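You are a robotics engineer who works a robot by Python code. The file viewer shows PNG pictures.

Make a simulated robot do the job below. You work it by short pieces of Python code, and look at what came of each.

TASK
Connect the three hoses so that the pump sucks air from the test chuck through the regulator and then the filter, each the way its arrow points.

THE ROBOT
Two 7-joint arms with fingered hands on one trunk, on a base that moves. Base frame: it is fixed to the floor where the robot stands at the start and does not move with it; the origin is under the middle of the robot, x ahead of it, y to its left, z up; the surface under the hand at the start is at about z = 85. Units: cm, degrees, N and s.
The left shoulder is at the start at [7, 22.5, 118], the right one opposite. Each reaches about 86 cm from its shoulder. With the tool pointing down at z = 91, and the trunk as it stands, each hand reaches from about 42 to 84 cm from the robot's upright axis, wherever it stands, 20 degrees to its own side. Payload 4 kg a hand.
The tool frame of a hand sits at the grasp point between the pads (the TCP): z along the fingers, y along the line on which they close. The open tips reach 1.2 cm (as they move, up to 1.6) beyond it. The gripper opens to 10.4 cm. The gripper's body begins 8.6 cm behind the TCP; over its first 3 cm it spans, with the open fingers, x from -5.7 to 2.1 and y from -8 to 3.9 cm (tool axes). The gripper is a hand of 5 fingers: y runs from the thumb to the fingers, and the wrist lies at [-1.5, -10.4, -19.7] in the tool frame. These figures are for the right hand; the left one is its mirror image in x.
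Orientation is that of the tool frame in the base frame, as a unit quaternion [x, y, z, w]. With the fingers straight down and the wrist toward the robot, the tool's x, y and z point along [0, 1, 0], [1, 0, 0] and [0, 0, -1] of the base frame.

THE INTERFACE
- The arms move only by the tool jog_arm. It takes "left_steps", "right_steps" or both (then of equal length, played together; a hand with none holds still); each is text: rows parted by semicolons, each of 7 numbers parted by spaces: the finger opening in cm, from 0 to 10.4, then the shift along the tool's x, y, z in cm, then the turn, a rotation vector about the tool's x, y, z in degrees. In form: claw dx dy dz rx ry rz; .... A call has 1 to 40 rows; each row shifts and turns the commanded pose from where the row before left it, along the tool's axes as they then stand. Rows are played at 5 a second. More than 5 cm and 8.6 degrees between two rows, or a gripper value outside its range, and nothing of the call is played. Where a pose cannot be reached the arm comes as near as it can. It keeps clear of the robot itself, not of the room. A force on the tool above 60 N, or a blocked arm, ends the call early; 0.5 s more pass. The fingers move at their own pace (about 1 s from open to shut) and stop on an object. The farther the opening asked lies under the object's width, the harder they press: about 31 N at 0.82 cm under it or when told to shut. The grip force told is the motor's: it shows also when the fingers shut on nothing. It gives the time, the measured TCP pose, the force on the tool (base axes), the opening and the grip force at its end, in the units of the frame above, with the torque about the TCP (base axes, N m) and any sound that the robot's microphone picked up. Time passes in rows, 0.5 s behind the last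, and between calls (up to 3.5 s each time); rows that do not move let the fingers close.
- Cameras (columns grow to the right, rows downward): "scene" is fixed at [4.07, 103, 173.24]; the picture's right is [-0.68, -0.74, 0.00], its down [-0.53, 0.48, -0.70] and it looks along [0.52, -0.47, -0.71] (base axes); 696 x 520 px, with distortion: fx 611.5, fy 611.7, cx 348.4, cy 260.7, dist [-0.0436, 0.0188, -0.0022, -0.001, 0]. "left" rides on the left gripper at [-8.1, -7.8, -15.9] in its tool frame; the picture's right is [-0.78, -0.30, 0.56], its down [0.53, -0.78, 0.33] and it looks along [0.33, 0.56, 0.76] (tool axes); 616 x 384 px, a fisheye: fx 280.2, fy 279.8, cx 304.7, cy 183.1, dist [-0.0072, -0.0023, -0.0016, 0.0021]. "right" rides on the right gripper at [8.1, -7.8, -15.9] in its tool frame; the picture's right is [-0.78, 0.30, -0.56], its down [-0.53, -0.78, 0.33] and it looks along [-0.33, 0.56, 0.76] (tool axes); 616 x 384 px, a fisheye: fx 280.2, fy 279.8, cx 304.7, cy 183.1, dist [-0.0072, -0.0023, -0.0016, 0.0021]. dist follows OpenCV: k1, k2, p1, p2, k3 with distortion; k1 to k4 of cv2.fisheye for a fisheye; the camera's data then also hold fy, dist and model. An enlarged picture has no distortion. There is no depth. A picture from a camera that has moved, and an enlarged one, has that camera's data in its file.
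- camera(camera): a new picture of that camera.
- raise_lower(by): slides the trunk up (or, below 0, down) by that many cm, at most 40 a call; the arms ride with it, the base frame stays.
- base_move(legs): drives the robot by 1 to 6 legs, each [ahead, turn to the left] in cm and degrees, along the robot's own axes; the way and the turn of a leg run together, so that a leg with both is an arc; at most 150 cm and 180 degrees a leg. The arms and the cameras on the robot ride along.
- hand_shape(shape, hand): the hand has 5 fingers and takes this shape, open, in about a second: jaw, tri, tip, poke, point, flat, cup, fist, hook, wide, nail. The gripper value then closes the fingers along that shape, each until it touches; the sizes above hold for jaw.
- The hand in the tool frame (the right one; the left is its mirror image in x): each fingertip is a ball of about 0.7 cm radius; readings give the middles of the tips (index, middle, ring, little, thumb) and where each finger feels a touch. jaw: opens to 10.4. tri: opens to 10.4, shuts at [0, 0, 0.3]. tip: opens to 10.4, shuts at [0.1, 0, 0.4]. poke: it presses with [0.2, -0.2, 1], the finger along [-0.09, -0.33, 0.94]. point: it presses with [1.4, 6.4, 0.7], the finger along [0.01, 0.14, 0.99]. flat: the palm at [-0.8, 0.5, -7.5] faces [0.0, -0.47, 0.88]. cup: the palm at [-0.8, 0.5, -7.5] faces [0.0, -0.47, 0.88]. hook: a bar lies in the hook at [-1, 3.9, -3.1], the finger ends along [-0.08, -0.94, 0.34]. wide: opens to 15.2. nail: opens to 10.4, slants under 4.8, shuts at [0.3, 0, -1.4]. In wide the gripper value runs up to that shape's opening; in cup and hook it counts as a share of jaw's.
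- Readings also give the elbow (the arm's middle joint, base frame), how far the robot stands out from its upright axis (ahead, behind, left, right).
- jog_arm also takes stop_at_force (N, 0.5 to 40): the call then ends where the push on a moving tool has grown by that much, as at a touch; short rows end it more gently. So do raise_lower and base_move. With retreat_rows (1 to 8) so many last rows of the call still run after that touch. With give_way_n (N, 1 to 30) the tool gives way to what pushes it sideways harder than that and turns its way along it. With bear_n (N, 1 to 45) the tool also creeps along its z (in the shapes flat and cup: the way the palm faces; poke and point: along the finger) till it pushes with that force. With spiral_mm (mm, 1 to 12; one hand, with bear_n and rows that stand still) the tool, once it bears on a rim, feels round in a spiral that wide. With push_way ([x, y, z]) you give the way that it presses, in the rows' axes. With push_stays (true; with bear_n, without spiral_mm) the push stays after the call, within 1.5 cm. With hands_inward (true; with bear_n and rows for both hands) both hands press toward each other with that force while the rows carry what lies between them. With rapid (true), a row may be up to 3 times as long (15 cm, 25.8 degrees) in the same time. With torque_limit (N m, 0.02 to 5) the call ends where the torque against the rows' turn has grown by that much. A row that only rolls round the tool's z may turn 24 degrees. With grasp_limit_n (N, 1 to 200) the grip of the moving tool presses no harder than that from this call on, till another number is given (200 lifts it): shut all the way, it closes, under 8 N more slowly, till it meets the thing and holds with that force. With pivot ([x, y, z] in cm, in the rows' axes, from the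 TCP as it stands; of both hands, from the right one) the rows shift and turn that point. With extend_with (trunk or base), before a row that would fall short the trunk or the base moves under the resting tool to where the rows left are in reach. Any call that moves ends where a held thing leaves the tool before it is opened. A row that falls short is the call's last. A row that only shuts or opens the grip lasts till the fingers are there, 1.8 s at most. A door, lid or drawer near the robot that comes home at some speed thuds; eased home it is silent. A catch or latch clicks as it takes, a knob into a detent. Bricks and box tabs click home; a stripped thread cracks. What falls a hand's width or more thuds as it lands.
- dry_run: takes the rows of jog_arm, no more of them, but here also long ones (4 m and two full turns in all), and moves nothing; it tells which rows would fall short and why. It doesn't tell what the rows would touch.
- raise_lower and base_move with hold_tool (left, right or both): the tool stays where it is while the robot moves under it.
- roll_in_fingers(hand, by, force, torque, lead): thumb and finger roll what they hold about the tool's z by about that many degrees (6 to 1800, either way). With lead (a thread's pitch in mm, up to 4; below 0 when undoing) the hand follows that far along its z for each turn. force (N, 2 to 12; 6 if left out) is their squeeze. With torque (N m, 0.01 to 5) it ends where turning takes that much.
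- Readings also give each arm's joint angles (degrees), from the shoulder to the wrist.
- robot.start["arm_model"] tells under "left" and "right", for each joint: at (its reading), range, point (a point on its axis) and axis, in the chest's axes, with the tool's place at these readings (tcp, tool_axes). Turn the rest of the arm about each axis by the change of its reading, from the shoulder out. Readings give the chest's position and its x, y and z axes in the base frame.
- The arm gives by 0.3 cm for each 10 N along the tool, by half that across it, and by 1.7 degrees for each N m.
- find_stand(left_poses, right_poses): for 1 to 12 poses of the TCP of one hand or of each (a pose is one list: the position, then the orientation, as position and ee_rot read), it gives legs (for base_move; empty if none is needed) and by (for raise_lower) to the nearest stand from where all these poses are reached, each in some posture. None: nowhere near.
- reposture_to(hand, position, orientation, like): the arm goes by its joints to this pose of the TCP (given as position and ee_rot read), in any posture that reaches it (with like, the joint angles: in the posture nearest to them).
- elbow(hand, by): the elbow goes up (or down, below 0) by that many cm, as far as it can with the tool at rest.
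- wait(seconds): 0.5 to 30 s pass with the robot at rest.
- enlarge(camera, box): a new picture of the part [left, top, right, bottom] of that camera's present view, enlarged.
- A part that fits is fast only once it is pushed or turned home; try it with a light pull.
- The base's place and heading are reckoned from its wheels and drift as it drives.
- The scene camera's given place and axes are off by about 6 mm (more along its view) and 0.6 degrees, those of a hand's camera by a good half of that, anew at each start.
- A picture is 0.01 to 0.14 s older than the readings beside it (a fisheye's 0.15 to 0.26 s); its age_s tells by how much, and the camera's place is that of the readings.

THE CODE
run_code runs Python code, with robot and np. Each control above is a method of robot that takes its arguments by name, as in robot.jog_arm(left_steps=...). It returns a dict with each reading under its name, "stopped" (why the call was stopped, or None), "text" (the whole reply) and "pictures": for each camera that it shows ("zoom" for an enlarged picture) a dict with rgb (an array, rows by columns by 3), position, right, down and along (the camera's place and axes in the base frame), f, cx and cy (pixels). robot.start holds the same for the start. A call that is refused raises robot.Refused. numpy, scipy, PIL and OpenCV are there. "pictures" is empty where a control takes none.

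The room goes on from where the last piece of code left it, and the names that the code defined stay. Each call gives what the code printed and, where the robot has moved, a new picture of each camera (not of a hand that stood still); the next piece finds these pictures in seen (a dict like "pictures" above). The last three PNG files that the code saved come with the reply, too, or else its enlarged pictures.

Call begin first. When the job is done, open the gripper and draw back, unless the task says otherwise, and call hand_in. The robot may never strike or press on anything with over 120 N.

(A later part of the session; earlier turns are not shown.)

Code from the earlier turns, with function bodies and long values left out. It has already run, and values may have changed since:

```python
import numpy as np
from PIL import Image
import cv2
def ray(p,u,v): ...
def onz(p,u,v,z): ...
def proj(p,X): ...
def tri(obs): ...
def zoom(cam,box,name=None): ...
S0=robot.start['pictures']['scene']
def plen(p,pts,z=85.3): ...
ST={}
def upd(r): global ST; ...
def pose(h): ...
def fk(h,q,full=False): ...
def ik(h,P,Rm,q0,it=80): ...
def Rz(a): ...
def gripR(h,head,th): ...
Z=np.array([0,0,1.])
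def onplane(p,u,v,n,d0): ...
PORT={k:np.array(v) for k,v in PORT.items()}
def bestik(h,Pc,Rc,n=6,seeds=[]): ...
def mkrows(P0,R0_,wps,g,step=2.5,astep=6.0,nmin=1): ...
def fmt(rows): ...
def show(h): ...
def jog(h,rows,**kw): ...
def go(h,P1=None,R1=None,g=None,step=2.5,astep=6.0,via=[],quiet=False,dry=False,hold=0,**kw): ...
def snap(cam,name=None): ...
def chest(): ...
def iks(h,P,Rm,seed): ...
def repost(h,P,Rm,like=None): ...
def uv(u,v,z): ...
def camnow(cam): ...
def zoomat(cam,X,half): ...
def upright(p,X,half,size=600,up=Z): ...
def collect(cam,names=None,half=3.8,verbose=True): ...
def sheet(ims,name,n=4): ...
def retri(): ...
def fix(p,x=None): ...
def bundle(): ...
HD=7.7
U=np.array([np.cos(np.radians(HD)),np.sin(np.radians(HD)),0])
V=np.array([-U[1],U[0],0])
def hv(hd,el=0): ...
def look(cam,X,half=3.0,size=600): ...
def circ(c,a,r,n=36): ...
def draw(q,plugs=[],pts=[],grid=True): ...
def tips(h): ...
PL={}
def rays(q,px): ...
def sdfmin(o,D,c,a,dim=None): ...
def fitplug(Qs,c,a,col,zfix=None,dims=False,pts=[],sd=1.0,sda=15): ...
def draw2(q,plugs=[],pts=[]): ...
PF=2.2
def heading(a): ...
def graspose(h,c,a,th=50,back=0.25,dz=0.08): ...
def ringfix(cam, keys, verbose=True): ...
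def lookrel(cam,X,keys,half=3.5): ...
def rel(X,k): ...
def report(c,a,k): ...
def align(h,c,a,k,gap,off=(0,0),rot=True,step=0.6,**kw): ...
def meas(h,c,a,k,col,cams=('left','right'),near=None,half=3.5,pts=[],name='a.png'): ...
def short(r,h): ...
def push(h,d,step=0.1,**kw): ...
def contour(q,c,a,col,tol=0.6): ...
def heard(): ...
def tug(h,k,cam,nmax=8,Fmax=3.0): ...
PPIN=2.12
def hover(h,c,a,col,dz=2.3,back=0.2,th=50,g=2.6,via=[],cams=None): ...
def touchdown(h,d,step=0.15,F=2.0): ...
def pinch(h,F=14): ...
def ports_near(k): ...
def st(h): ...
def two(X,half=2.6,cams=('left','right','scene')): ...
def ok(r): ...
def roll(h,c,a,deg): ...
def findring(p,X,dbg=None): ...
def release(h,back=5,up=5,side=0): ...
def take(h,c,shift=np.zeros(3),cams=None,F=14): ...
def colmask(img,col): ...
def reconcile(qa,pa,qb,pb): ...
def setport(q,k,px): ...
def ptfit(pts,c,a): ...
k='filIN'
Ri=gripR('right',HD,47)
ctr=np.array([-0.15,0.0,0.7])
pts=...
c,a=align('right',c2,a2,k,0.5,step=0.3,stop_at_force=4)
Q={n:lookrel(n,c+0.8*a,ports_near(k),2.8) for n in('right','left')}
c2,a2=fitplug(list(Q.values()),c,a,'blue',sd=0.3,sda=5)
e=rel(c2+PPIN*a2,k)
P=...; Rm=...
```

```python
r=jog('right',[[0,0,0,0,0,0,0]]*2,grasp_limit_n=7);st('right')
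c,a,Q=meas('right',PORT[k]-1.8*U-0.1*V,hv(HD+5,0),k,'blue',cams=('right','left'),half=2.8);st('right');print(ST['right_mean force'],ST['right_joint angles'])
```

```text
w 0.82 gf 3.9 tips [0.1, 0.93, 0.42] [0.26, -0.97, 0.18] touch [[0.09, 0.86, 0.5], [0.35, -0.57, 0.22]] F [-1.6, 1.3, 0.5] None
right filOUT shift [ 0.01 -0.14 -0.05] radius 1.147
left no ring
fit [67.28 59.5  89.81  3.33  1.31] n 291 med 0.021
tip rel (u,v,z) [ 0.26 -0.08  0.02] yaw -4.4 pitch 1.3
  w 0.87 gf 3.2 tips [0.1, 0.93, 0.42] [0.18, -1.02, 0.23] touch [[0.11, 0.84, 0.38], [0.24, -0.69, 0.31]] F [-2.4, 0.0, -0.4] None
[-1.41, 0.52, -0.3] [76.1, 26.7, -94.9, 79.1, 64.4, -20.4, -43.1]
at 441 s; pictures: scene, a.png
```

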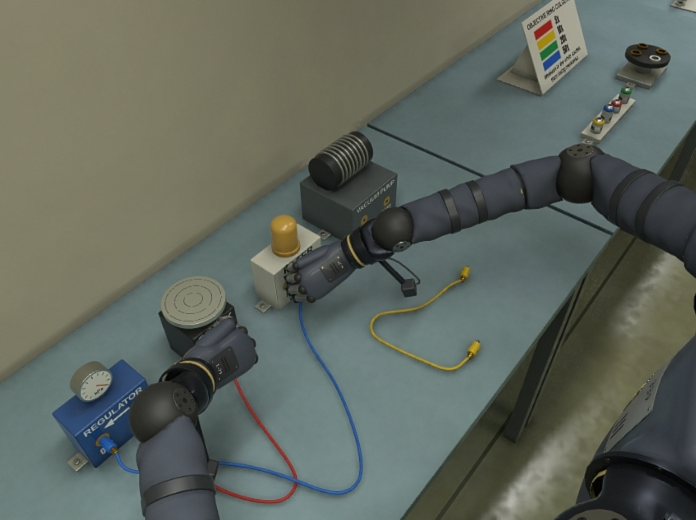

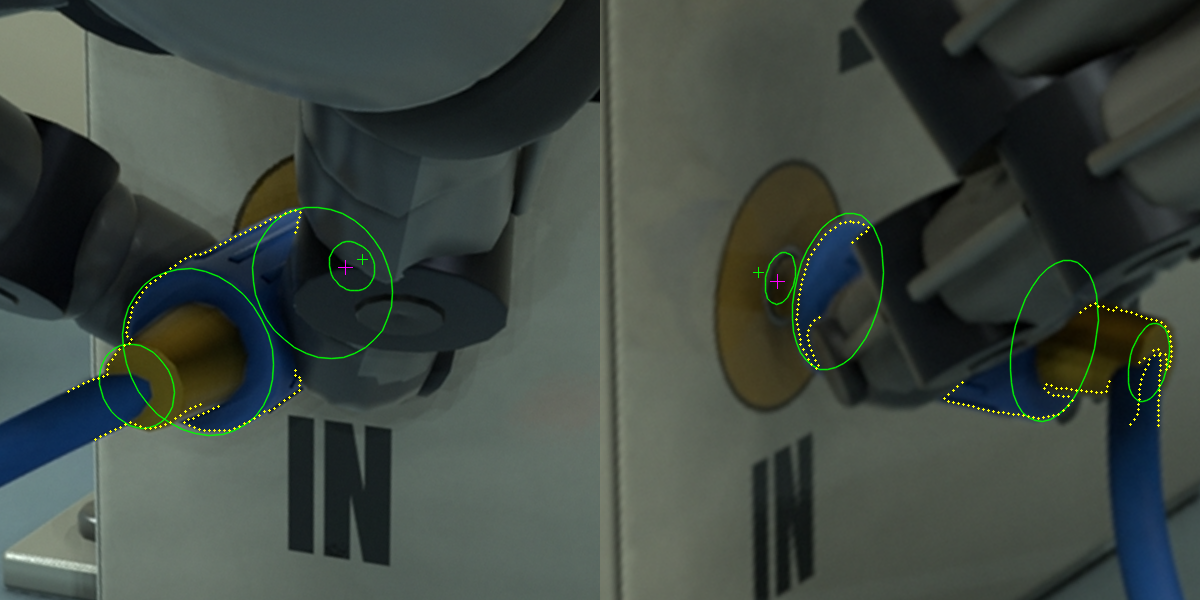

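```python
sheet([draw(look(n,PORT[k]-1.6*U,2.4),[],tips('right')) for n in('left','scene','right')],'a.png',3)
r=upd(robot.wait(seconds=0.5));short(r,'right')
```

```text
time: 441.2
right_position: [66.95, 59.53, 90.31]
right_ee_rot: [-0.065, 0.914, 0.029, 0.4]
right_contact_force: [-1.8, 0.7, -0.6]
right_mean force: [-1.64, 0.09, -0.19]
right_torque: [0.0, 0.01, -0.01]
right_gripper_width: 0.87
right_grip_force: 3.0
right_fingertips: [[0.1, 0.93, 0.42], [-0.93, -0.16, -5.46], [-2.47, -0.51, -6.2], [-3.57, -0.59, -6.75], [0.18, -1.02, 0.23]]
right_touch: [[0.0, 0.73, 0.39], -, -, -, [0.2, -0.63, 0.24]]
at 441 s; pictures: scene, a.png
```

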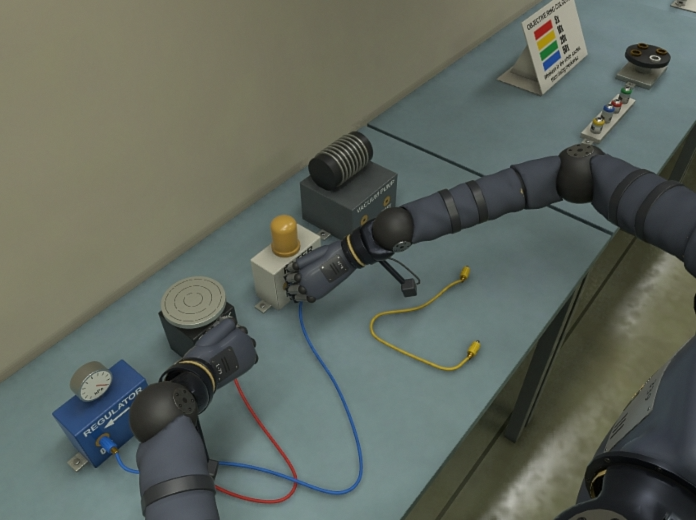

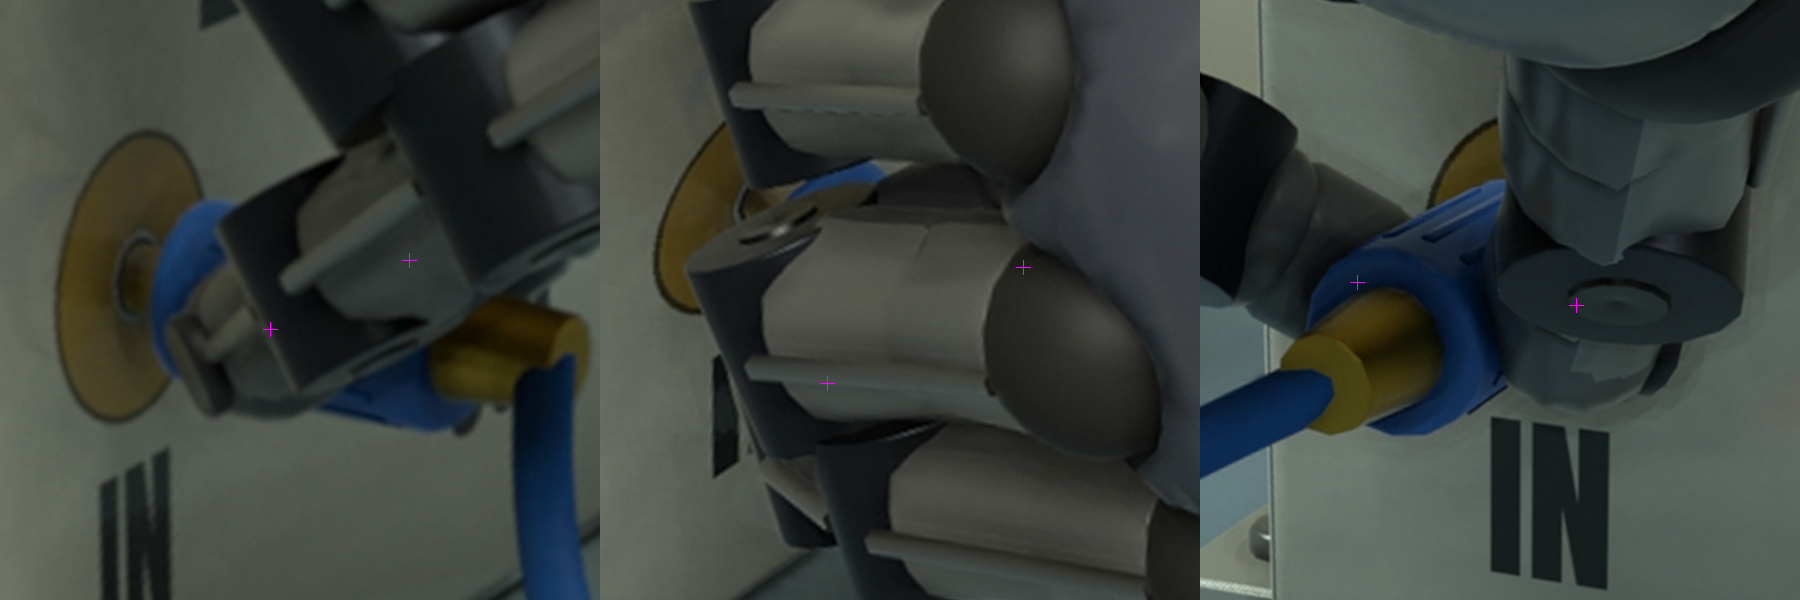

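```python
P,Rm=pose('right');go('right',P-0.17*V,Rm,quiet=True,hold=1)
d=push('right',1.35,step=0.1,stop_at_force=16,grasp_limit_n=18)
r=jog('right',[[0,0,0,0,0,0,0]]*1,grasp_limit_n=8);st('right');print(heard())
sheet([look('left',PORT[k]-0.8*U,2.4)['rgb'],look('right',PORT[k]-1.5*U,3.0)['rgb']],'a.png',2)
```

```text
moved [0.89 0.01 0.28]
time: 445.1
right_position: [67.9, 59.65, 90.65]
right_ee_rot: [-0.066, 0.914, 0.031, 0.4]
right_contact_force: [-10.9, -0.9, 2.3]
right_torque: [0.03, 0.04, 0.02]
right_gripper_width: 0.7
right_grip_force: 18.0
right_fingertips: [[0.31, 0.77, 0.26], [-0.75, -0.21, -5.81], [-2.54, -0.5, -6.54], [-3.69, -0.62, -6.97], [0.26, -0.8, 0.2]]
right_touch: [[0.32, 0.86, 0.42], -, -, -, [0.34, -0.77, 0.37]]
heard: snap
  w 0.73 gf 9.2 tips [0.21, 0.92, 0.27] [0.12, -0.94, 0.2] touch [[0.21, 0.77, 0.41], [0.19, -0.69, 0.28]] F [-10.5, -1.1, 2.1] None
[]
at 446 s; pictures: scene, right, a.png
```

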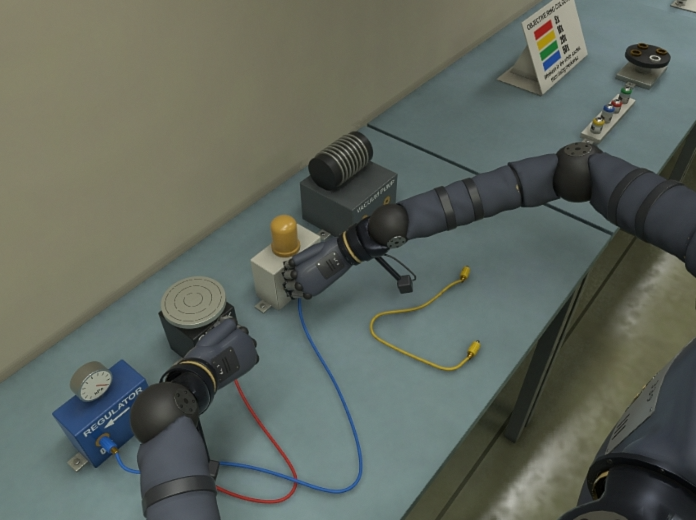

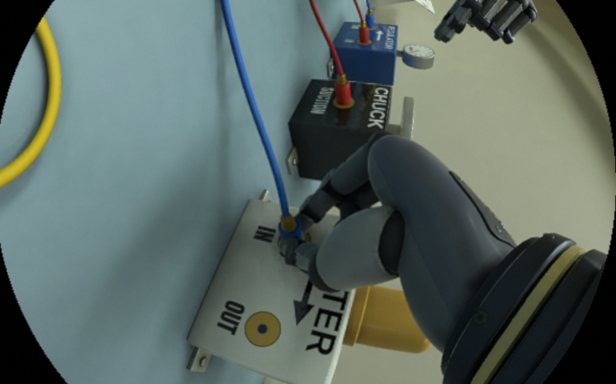

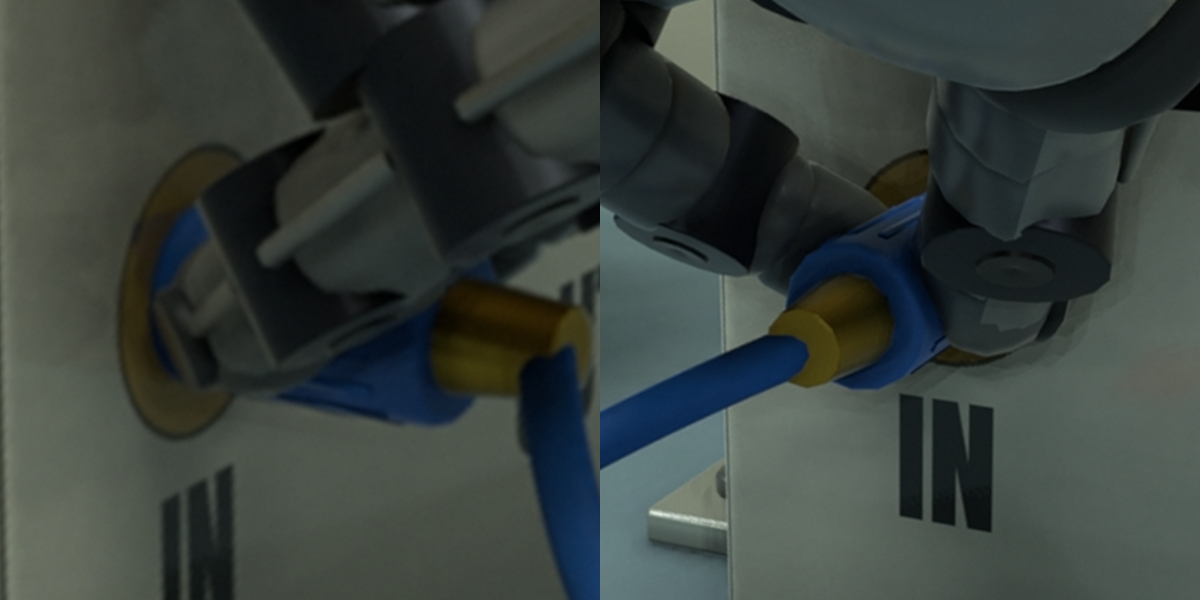

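```python
P,Rm=pose('right');go('right',P-0.5*U-0.15*Z,Rm,step=0.1,quiet=True)
im1=tug('right',k,'left',9,2.0)
release('right',6,6)
c,a,Q=meas('right',PORT[k]-1.3*U-0.1*Z,hv(HD,3),k,'blue',cams=('right','left'),half=3.0);print('front',rel(c+1.2*a,k))
Image.fromarray(im1).save('b.png')
```

```text
0 pull -1.57 [-1.74  1.14  3.03] 8.1 0.8 []
1 pull -0.57 [-0.73  1.16  3.04] 7.9 0.59 []
2 pull -0.9 [-1.05  1.02  3.26] 7.9 0.59 []
3 pull 0.74 [0.59 1.15 3.14] 7.7 0.59 []
4 pull 0.8 [0.68 0.93 3.7 ] 7.8 0.6 []
5 pull 1.99 [1.82 1.42 3.07] 8.7 0.55 []
6 pull 1.73 [1.51 1.75 3.02] 8.0 0.55 []
7 pull 2.89 [2.68 1.73 2.97] 8.3 0.55 []
right P [61.78 58.56 96.16] q [77.1, 34.1, -88.6, 97.2, 53.2, -31.8, -30.3] F [-0.2, 0.1, -0.5] w 3.09 gf 0.2 stop None
  err [ 0.05 -0.09 -0.17] 0.0
[] []
right filOUT shift [-0.02 -0.12 -0.09] radius 1.142
left filOUT shift [-0.03  0.01 -0.1 ] radius 1.084
fit [67.96 59.46 89.78  7.92  2.8 ] n 352 med 0.011
tip rel (u,v,z) [ 0.94 -0.03  0.05] yaw 0.2 pitch 2.8
front [ 0.02 -0.04  0.  ]
at 463 s; pictures: scene, right, a.png, b.png
```

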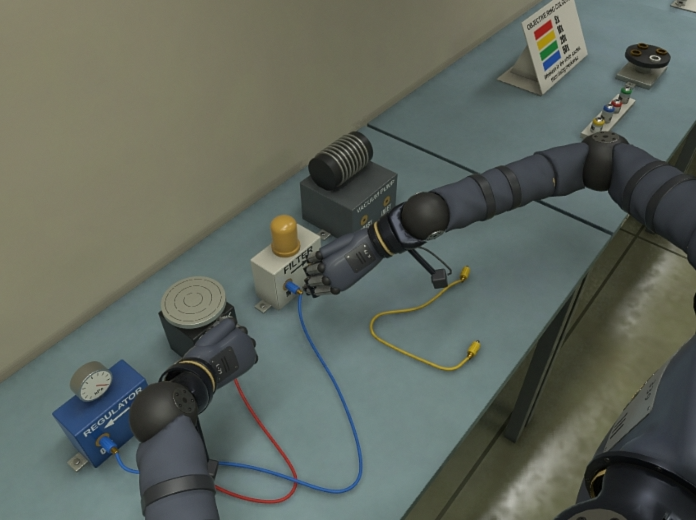

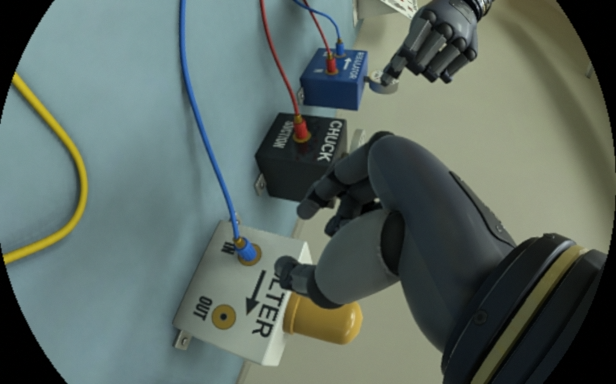

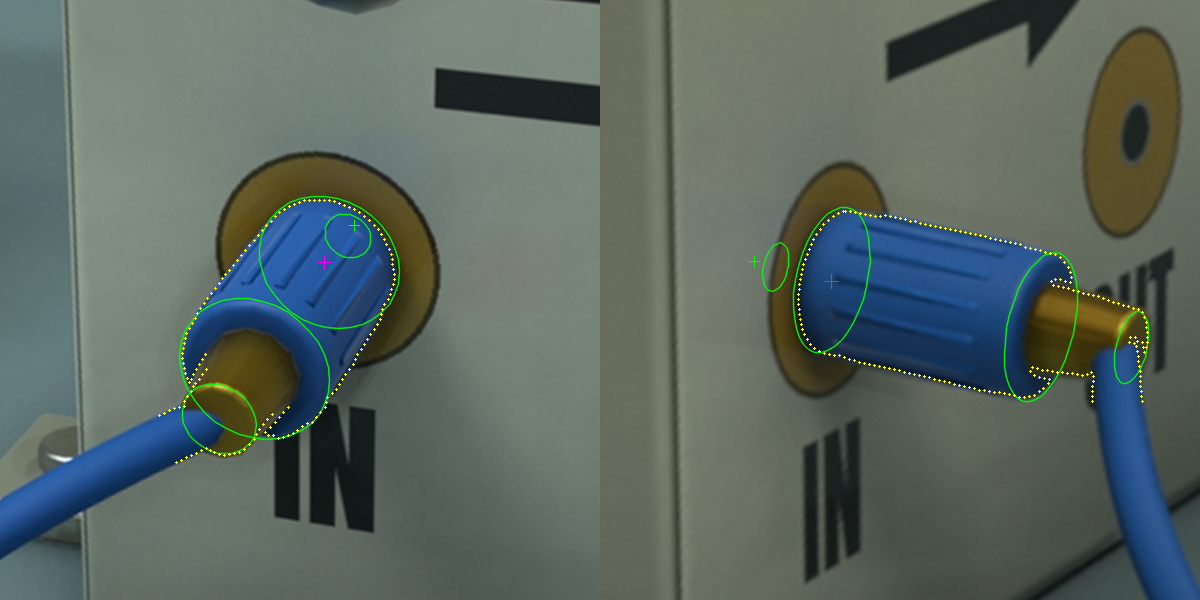

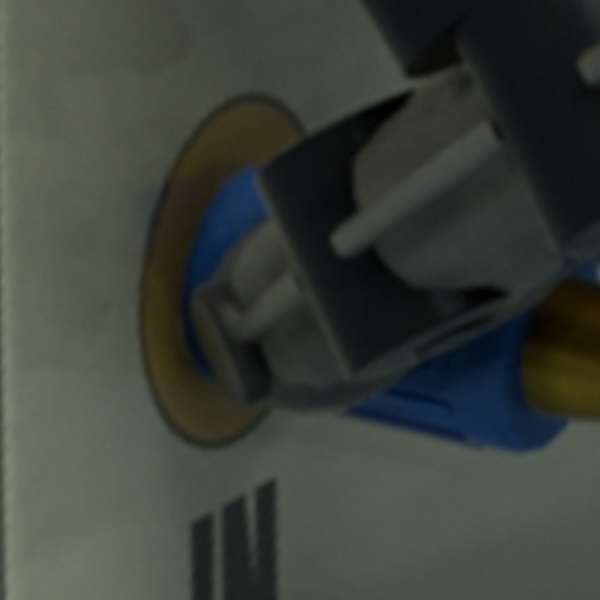

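```python
ok(go('right',uv(58,26,102),gripR('right',-20,35),via=[(uv(64,44,101),gripR('right',0,45))],hold=2))
upd(robot.wait(seconds=0.5))
X1=onz(fix(S0),465.5,272,85.75);X2=onz(fix(S0),474.5,347,85.75);print(X1,X1@U,X1@V,X2,X2@U,X2@V)
q1=look('right',X1,4.5);q2=look('scene',X2,4.5)
c,a=fitplug([q1],X1,hv(-62),'yellow',zfix=85.72);PL['y1']=(c,a)
PL['y2']=fitplug([q2],X2,hv(-62),'yellow',zfix=85.72)
sheet([draw2(q1,[PL['y1']]),draw2(q2,[PL['y2']])],'b.png',2)
Pg,Rg=graspose('right',c,a,48,0.1,0)
go('right',Pg,Rg,via=[(Pg+8*Z,Rg)],dry=True)
```

```text
right P [ 53.92  33.85 102.1 ] q [79.2, 73.1, -79.4, 124.7, 62.5, -48.2, -15.1] F [-0.6, -0.5, 0.6] w 3.09 gf 0.1 stop None
  err [-0.07  0.31  0.1 ] 0.32
[50.91 30.47 85.75] 54.52989342154532 23.377994137423816 [38.31 43.32 85.75] 43.771876869279126 37.79605751492528
fit [ 50.86  30.6   85.72 -67.97  -0.03] n 112 med 0.025
fit [ 38.17  43.72  85.72 -74.45  -0.12] n 106 med 0.016
every row is in reach
right fingertips at the last pose, as now bent (base frame): [[52.8, 31.4, 85.6], [49.2, 33.4, 89.6], [49.1, 32.9, 91.5], [49.1, 32.5, 92.7], [48.6, 29.7, 85.7]]
at 467 s; pictures: scene, right, b.png
```

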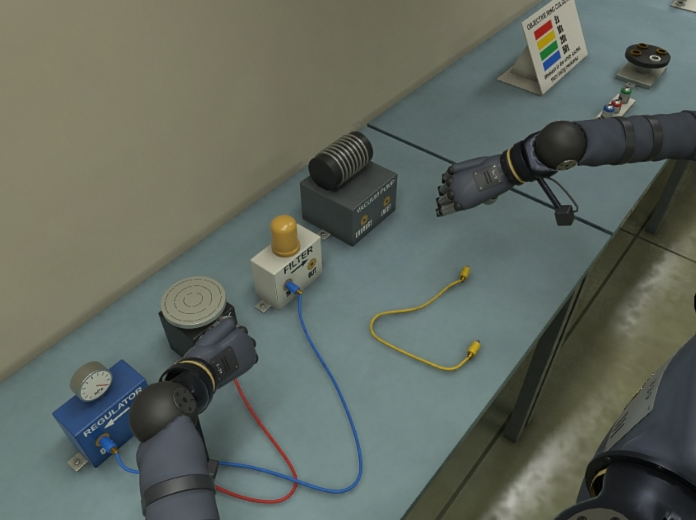

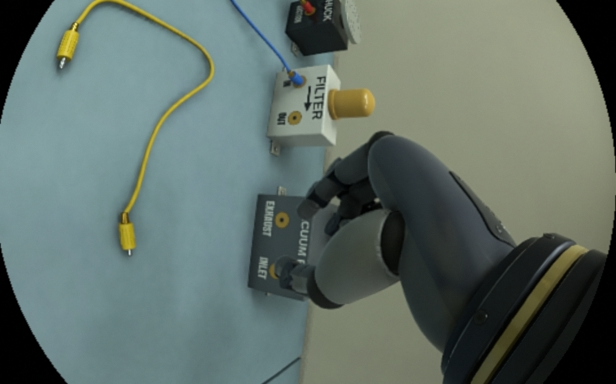

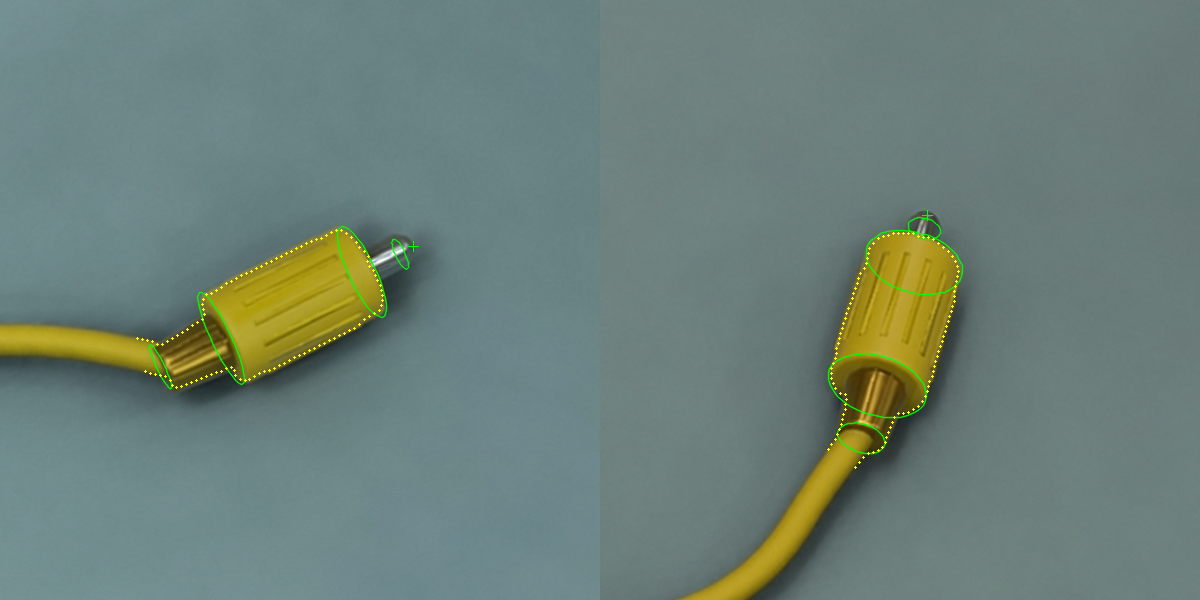

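```python
ok(go('right',Pg+11*Z,Rg,g=2.8));print(ST['right_elbow'])
c1,a1,Q=hover('right',c,a,'yellow',back=0.15,th=48,g=2.8,cams=('right','left','scene'));print(ST['right_elbow'])
```

```text
right P [50.71 30.69 97.  ] q [71.4, 53.5, -87.3, 131.3, 17.3, -102.7, 39.2] F [0.4, 0.8, 0.7] w 2.59 gf 0.1 stop None
  err [-0.07 -0.23  0.02] 0.12
[30.79, 9.02, 112.78]
right P [50.82 31.08 88.21] q [62.7, 50.7, -94.0, 123.7, 5.8, -96.6, 45.7] F [-0.5, 0.3, 0.1] w 2.59 gf 0.1 stop None
  err [ 0.06  0.12 -0.07] 0.19
fit [ 51.15  30.48  85.68 -65.94  -0.11] n 99 med 0.024
[30.07, 9.9, 109.29]
at 471 s; pictures: scene, right, a.png
```

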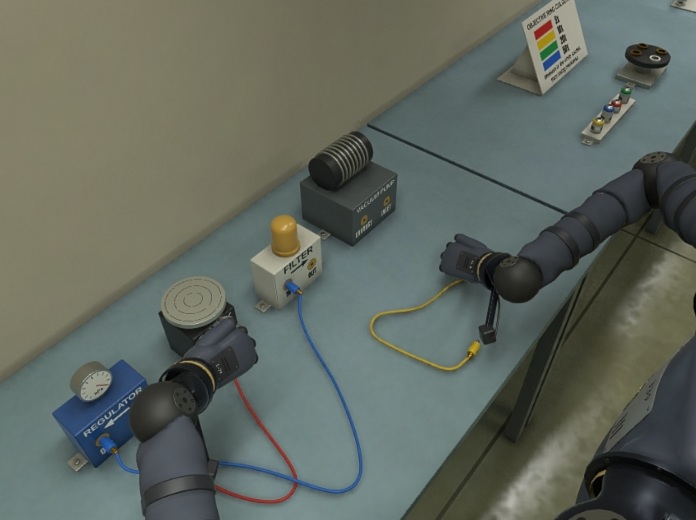

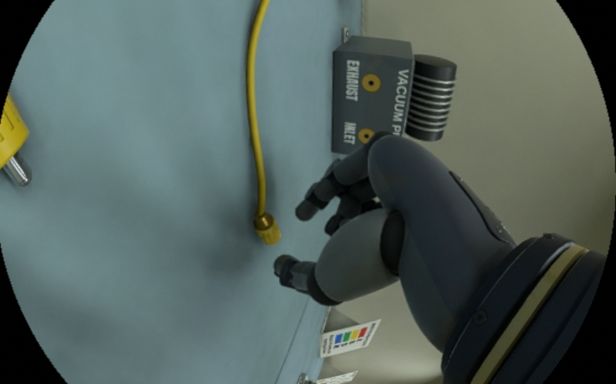

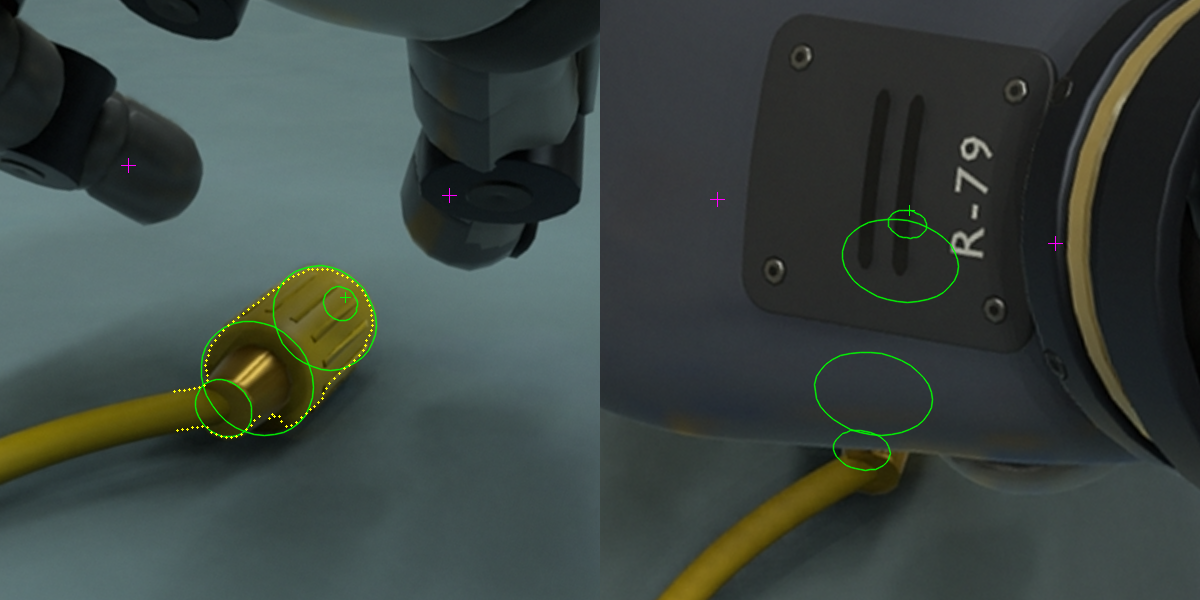

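```python
take('right',c1,0.17*np.cross(Z,a1),cams=('right',),F=16)
```

```text
down to [50.88 31.28 86.06] True [[0.31, 2.25, 1.13], None, None, None, [0.3, -2.46, 1.21]] [-0.8, -1.2, 1.1]
  w 0.37 gf 5.1 tips [0.12, 1.09, 0.47] [-0.03, -1.43, 0.4] touch [[0.19, 0.96, 0.89], [-0.05, -0.8, 0.4]] F [0.3, -0.4, 3.5] None
  w 0.69 gf 3.9 tips [0.12, 1.09, 0.47] [0.08, -1.46, 0.34] touch [[0.13, 0.6, 0.49], [-0.06, -0.89, 0.26]] F [0.0, 0.7, 0.7] None
  w 0.61 gf 6.9 tips [0.12, 1.09, 0.47] [0.03, -1.46, 0.34] touch [[0.12, 0.6, 0.55], [0.04, -0.81, 0.24]] F [0.1, 0.5, -0.3] None
at 480 s; pictures: scene, right, b.png
```

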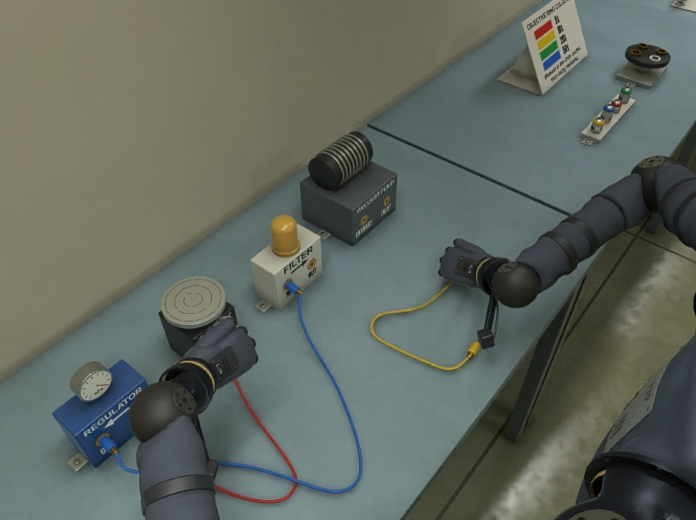

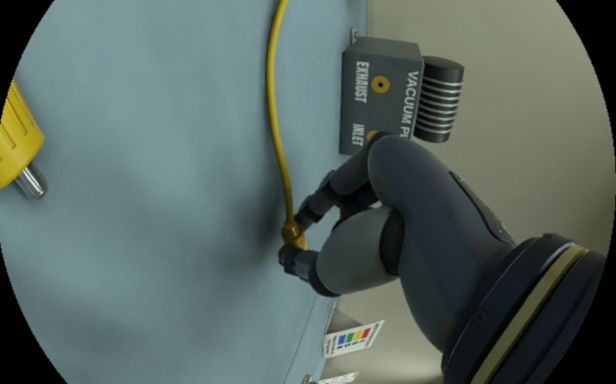

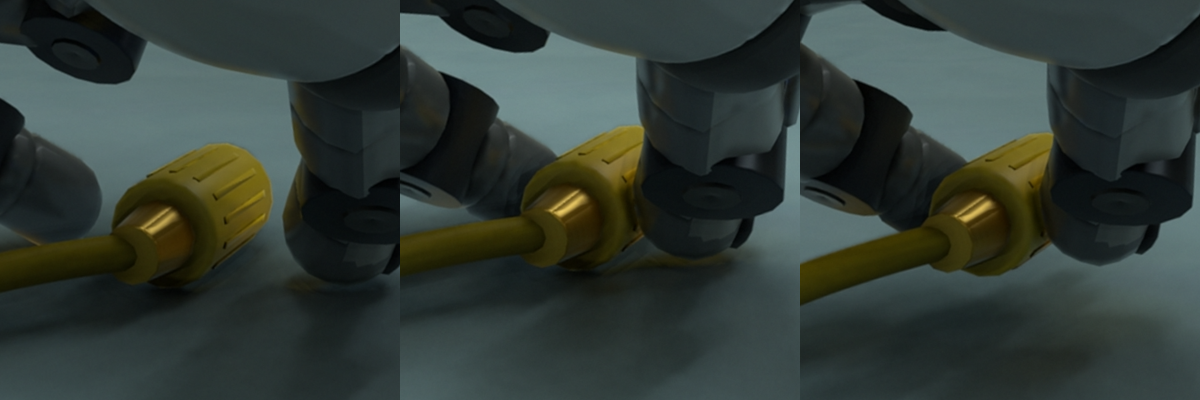

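```python
k='filOUT';Ri=gripR('right',HD,48);ctr=np.array([-0.15,-0.2,0.7])
P,Rm=pose('right')
via=[(P+4*Z,Rm),(uv(63,24,92),gripR('right',-40,48)),(uv(69,31,92),gripR('right',-15,48))]
go('right',PORT[k]-7.0*U-Ri@ctr,Ri,via=via,dry=True)
ok(go('right',PORT[k]-7.0*U-Ri@ctr,Ri,via=via,step=0.9,astep=2.5,hold=1));st('right')
ok(go('left',uv(69,65,100),gripR('left',-12,55),hold=2))
P,Rm=pose('right')
c,a,Q=meas('right',P+Rm@ctr,U,k,'yellow',cams=('right','left'))
```

```text
every row is in reach
right fingertips at the last pose, as now bent (base frame): [[62.7, 53.3, 89.7], [58.9, 51.5, 94.6], [59.5, 51.3, 96.4], [59.9, 51.4, 97.6], [63.0, 50.9, 89.9]]
right P [62.63 52.09 90.26] q [85.9, 39.4, -111.5, 95.4, 40.2, -13.1, -12.2] F [0.2, -0.5, 1.0] w 0.54 gf 7.0 stop None
  err [ 0.18 -0.2   0.07] 0.5
  w 0.54 gf 7.0 tips [0.11, 1.02, 0.47] [0.03, -1.46, 0.34] touch [[0.1, 0.68, 0.45], [-0.06, -0.91, 0.4]] F [0.2, -0.5, 1.0] None
left P [ 59.52  73.66 100.06] q [55.6, 48.6, -54.9, 97.1, 96.9, -42.4, -98.5] F [-1.0, -1.1, -0.3] w 3.03 gf 0.0 stop None
  err [-0.15  0.    0.06] 0.12
right no ring
left filOUT shift [-0.07 -0.07  0.04] radius 1.128
fit [63.11 51.86 89.76  6.16 -2.57] n 205 med 0.027
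tip rel (u,v,z) [-4.91 -0.38 -0.17] yaw -1.5 pitch -2.6
at 491 s; pictures: scene, right, left, a.png
```

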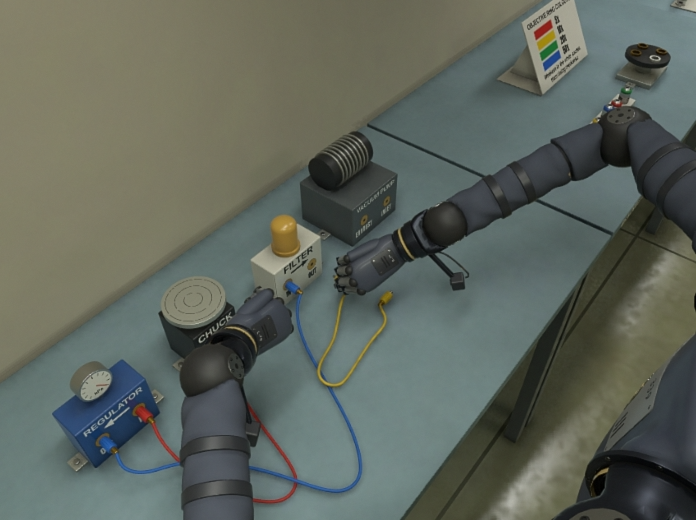

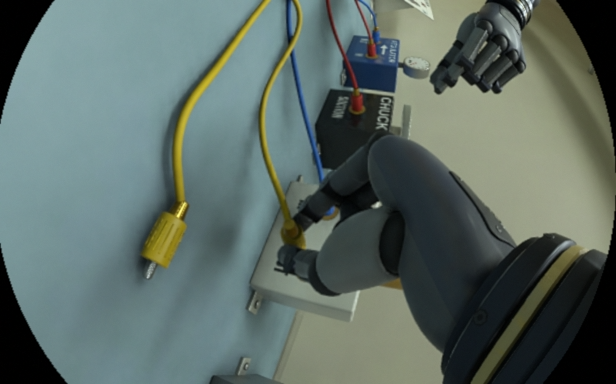

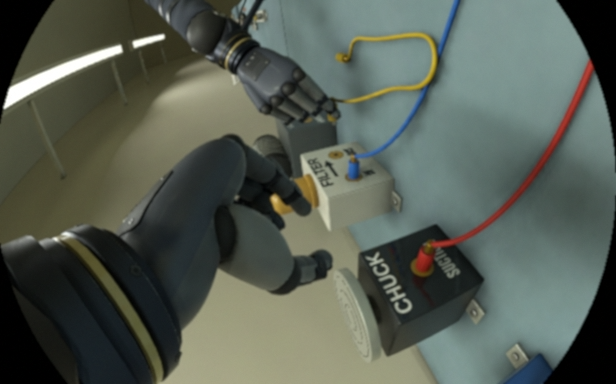

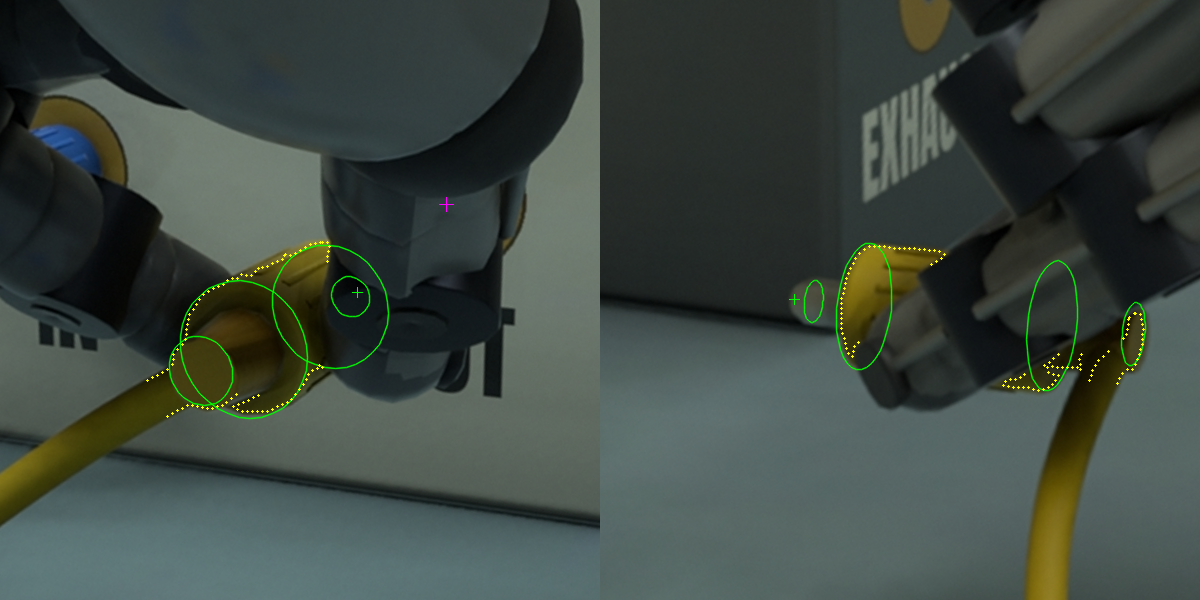

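```python
print(ST['right_elbow'])
q=np.array(ST['right_joint angles']);P0,R0_=fk('right',q);C,A=chest()
for i in range(9):
    p,Rr,pts,axs=fk('right',q,True);J=np.vstack([np.cross(axs,p-pts).T/20,axs.T]);n=np.linalg.svd(J)[2][-1]
    n=n*np.sign(n[2]);print(np.round(q),(C+A@pts[3]).round(1));q=q+n*18
r=upd(robot.elbow(hand='right',by=-12));show('right');print(ST['right_elbow']);st('right')
P,Rm=pose('right')
c,a,Q=meas('right',c,a,k,'yellow',cams=('right','left'))
```

```text
[36.37, 15.55, 117.39]
[  86.   39. -112.   95.   40.  -13.  -12.] [ 36.4  15.4 117.3]
[  82.   41. -105.   95.   50.  -16.  -25.] [ 35.8  14.7 115.5]
[ 75.  42. -97.  95.  57. -19. -37.] [ 35.   14.1 113.2]
[ 68.  43. -86.  95.  61. -25. -47.] [ 33.8  13.7 110.4]
[ 59.  42. -74.  95.  63. -31. -55.] [ 32.4  13.7 107.2]
[ 50.  40. -61.  95.  62. -37. -62.] [ 30.8  14.3 103.8]
[ 42.  37. -49.  95.  60. -44. -68.] [ 29.   15.5 100.4]
[ 34.  32. -37.  95.  57. -51. -74.] [27.2 17.6 97.1]
[ 28.  25. -25.  95.  54. -59. -80.] [25.3 20.7 94.1]
right P [62.62 52.25 90.13] q [55.1, 39.4, -68.0, 95.7, 57.9, -33.3, -54.3] F [0.0, -0.4, 0.0] w 0.51 gf 7.4 stop None
[32.12, 14.9, 105.08]
  w 0.51 gf 7.4 tips [0.11, 1.02, 0.47] [0.03, -1.46, 0.34] touch [[0.11, 0.59, 0.49], [-0.06, -0.93, 0.45]] F [0.0, -0.4, 0.0] None
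right no ring
left filOUT shift [-0.07 -0.07  0.04] radius 1.127
fit [63.08 51.98 89.72  0.04  0.21] n 202 med 0.033
tip rel (u,v,z) [-4.94 -0.47 -0.1 ] yaw -7.7 pitch 0.2
at 494 s; pictures: scene, a.png
```

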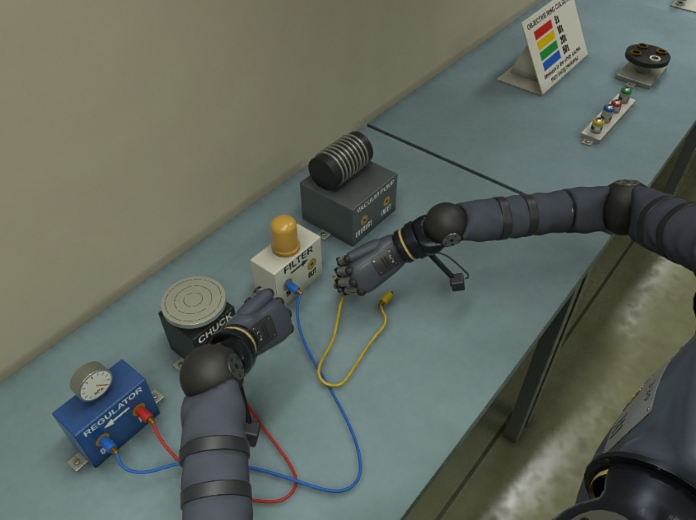

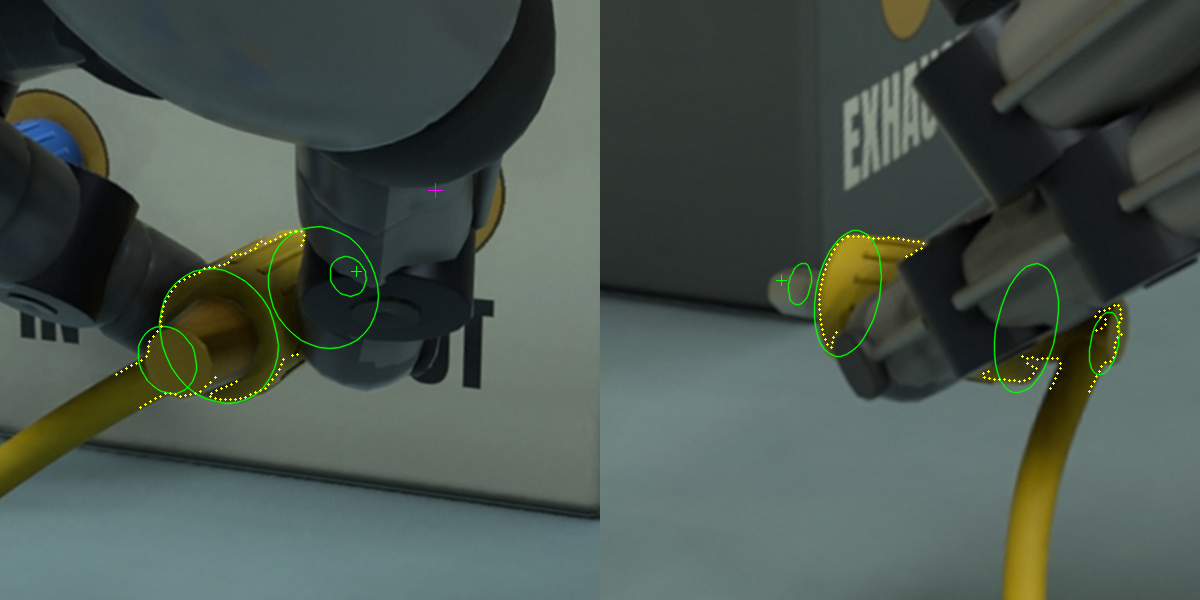

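```python
def arcfix(q,keys,rad=1.15):
    img=q['rgb'];hsv=cv2.cvtColor(cv2.GaussianBlur(img,(0,0),1.0),cv2.COLOR_RGB2HSV)
    m=((hsv[...,0]>=12)&(hsv[...,0]<=24)&(hsv[...,1]>120)&(hsv[...,2]>50)).astype(np.uint8)
    cs,_=cv2.findContours(m,cv2.RETR_EXTERNAL,cv2.CHAIN_APPROX_NONE)
    px=np.vstack([c[::2,0] for c in cs if len(c)>30]).astype(float);px=px[(px.min(1)>3)&(px.max(1)<596)]
    D=rays(q,px);o=q['position'];X=o+D*((PORT[keys[0]]@U-o@U)/(D@U))[:,None];xy=np.stack([X@V,X[:,2]],1)
    C=np.array([[PORT[n]@V,PORT[n][2]] for n in keys])
    def res(s): 
        d=np.linalg.norm(xy[:,None]+s-C[None],axis=2)-rad;return d[np.arange(len(d)),np.abs(d).argmin(1)]
    best=max(((np.sum(np.abs(res(np.array([x,y])))<0.025),x,y) for x in np.arange(-.4,.41,.02) for y in np.arange(-.4,.41,.02)))
    s=np.array(best[1:]);sh=s[0]*V+s[1]*Z;print('arc',best[0],s)
    q['position']=q['position']+sh;q['shift']=q.get('shift',0)+sh;q['px']=px[np.abs(res(s))<0.025]
arcfix(Q['right'],['filOUT','filIN'])
pts=[(Q['right'],-PF,178,360),(Q['right'],-1.2,218,335),(Q['left'],PPIN,169,290),(Q['left'],-PF,512,333),(Q['left'],1.2,245,295)]
c,a=ptfit(pts,c,a);report(c,a,k)
sheet([draw2(q,[(c,a)],[PORT[k],PORT['filIN']]) for q in Q.values()],'b.png',2)
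c,a=align('right',c,a,k,1.5,step=0.5,stop_at_force=4)
upd(robot.wait(seconds=0.5))
Q={n:lookrel(n,c+0.8*a,[k],3.2) for n in('right','left')}
sheet([draw(q,[(c,a)],[PORT[k]]) for q in Q.values()],'a.png',2)
```

```text
arc 78 [-0.16  0.02]
res [-0.   -0.01  0.    0.01  0.03 -0.02  0.01 -0.01 -0.04  0.03]
tip rel (u,v,z) [-4.9  -0.25 -0.14] yaw -0.9 pitch -0.7
right P [65.81 53.08 90.38] q [58.3, 35.8, -69.4, 87.5, 65.1, -31.4, -62.2] F [0.8, 1.0, -0.5] w 0.5 gf 7.3 stop None
  err [-0.13  0.13  0.13] 0.43
right no ring
left filOUT shift [-0.07 -0.06  0.02] radius 1.118
at 496 s; pictures: scene, right, b.png, a.png
```

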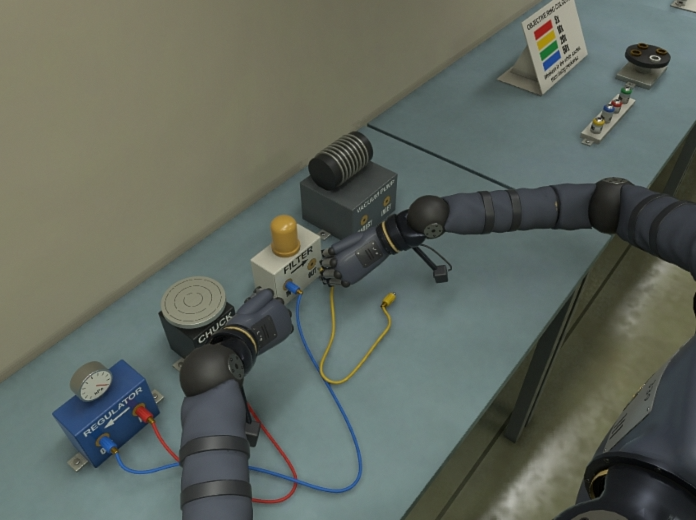

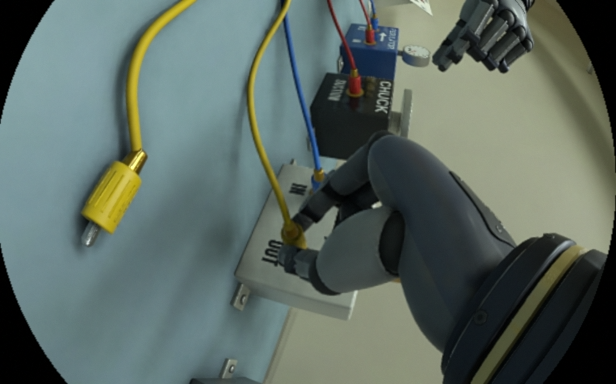

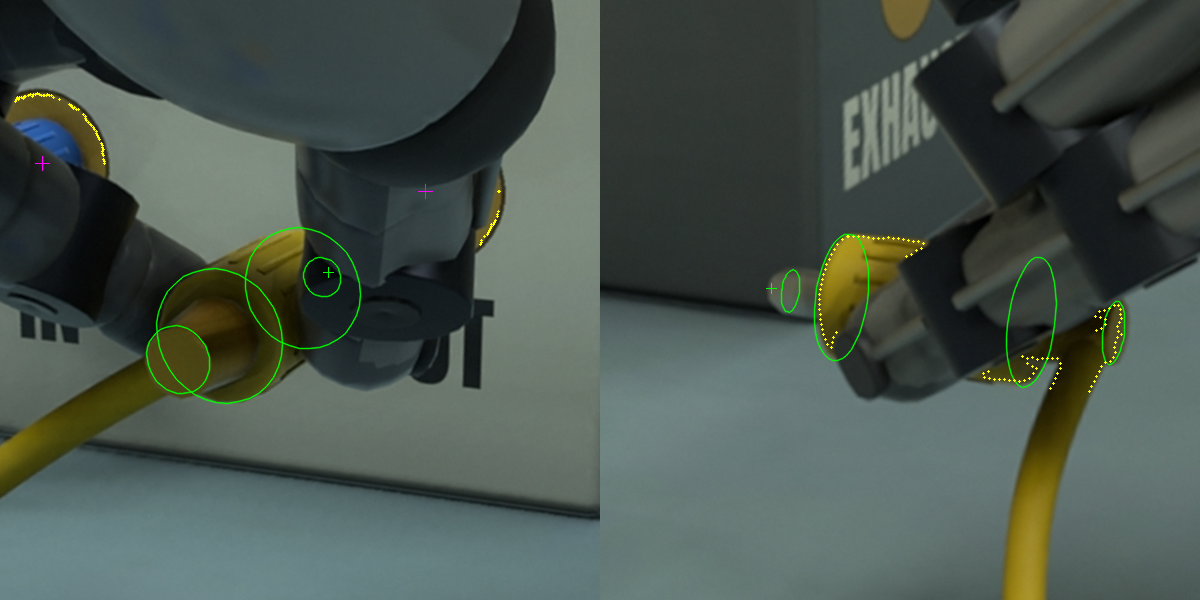

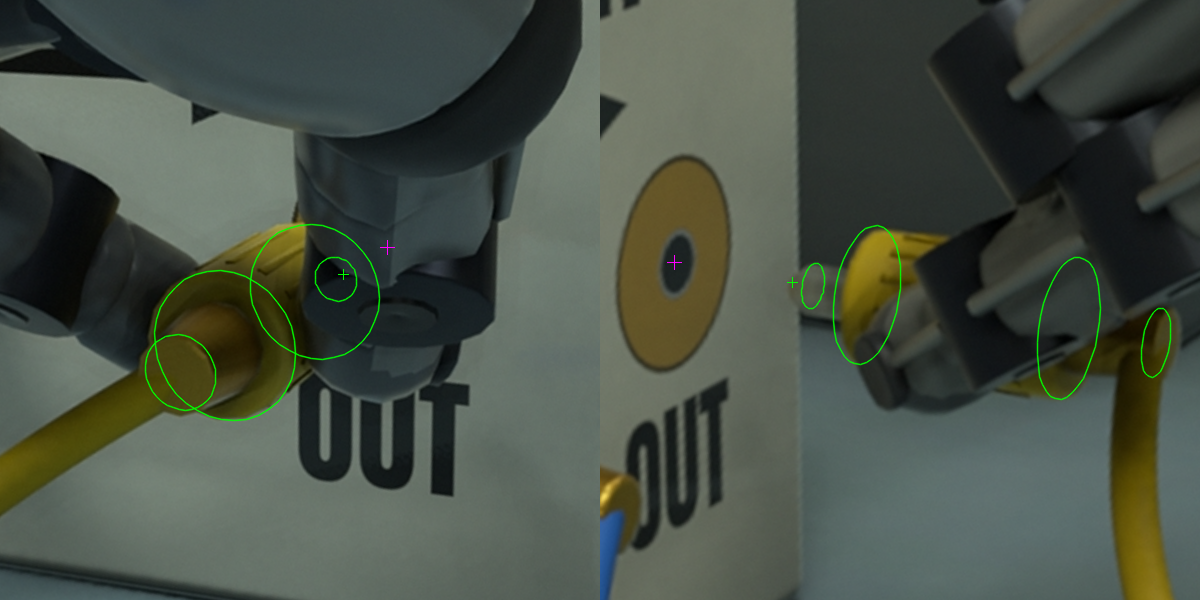

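```python
P,Rm=pose('right');go('right',P+0.9*U+0.06*Z+0.03*V,Rm,step=0.25,quiet=True,hold=2,grasp_limit_n=11)
im=[look('left',PORT[k]-0.8*U,2.4)['rgb']]
d=push('right',1.5,step=0.07,stop_at_force=4)
sheet(im+[look('left',PORT[k]-0.8*U,2.4)['rgb'],look('right',PORT[k]-1.5*U,3.0)['rgb']],'a.png',3)
```

```text
moved [ 1.06 -0.03 -0.07]
time: 501.6
right_position: [67.8, 53.21, 90.29]
right_ee_rot: [-0.067, 0.909, 0.032, 0.409]
right_contact_force: [-0.2, -1.5, -0.8]
right_torque: [-0.04, 0.01, -0.02]
right_gripper_width: 0.68
right_grip_force: 11.2
right_fingertips: [[0.11, 0.9, 0.38], [-0.75, -0.13, -5.81], [-2.51, -0.52, -6.55], [-3.62, -0.46, -6.94], [0.06, -1.44, 0.21]]
right_touch: [[0.04, 0.55, 0.36], -, -, -, [0.16, -0.86, 0.27]]
stopped in row 19 (right hand): the force on the tool changed by as much as was asked; the commanded pose now lies on the row's line, as far along as the tool got
at 502 s; pictures: scene, right, a.png
```

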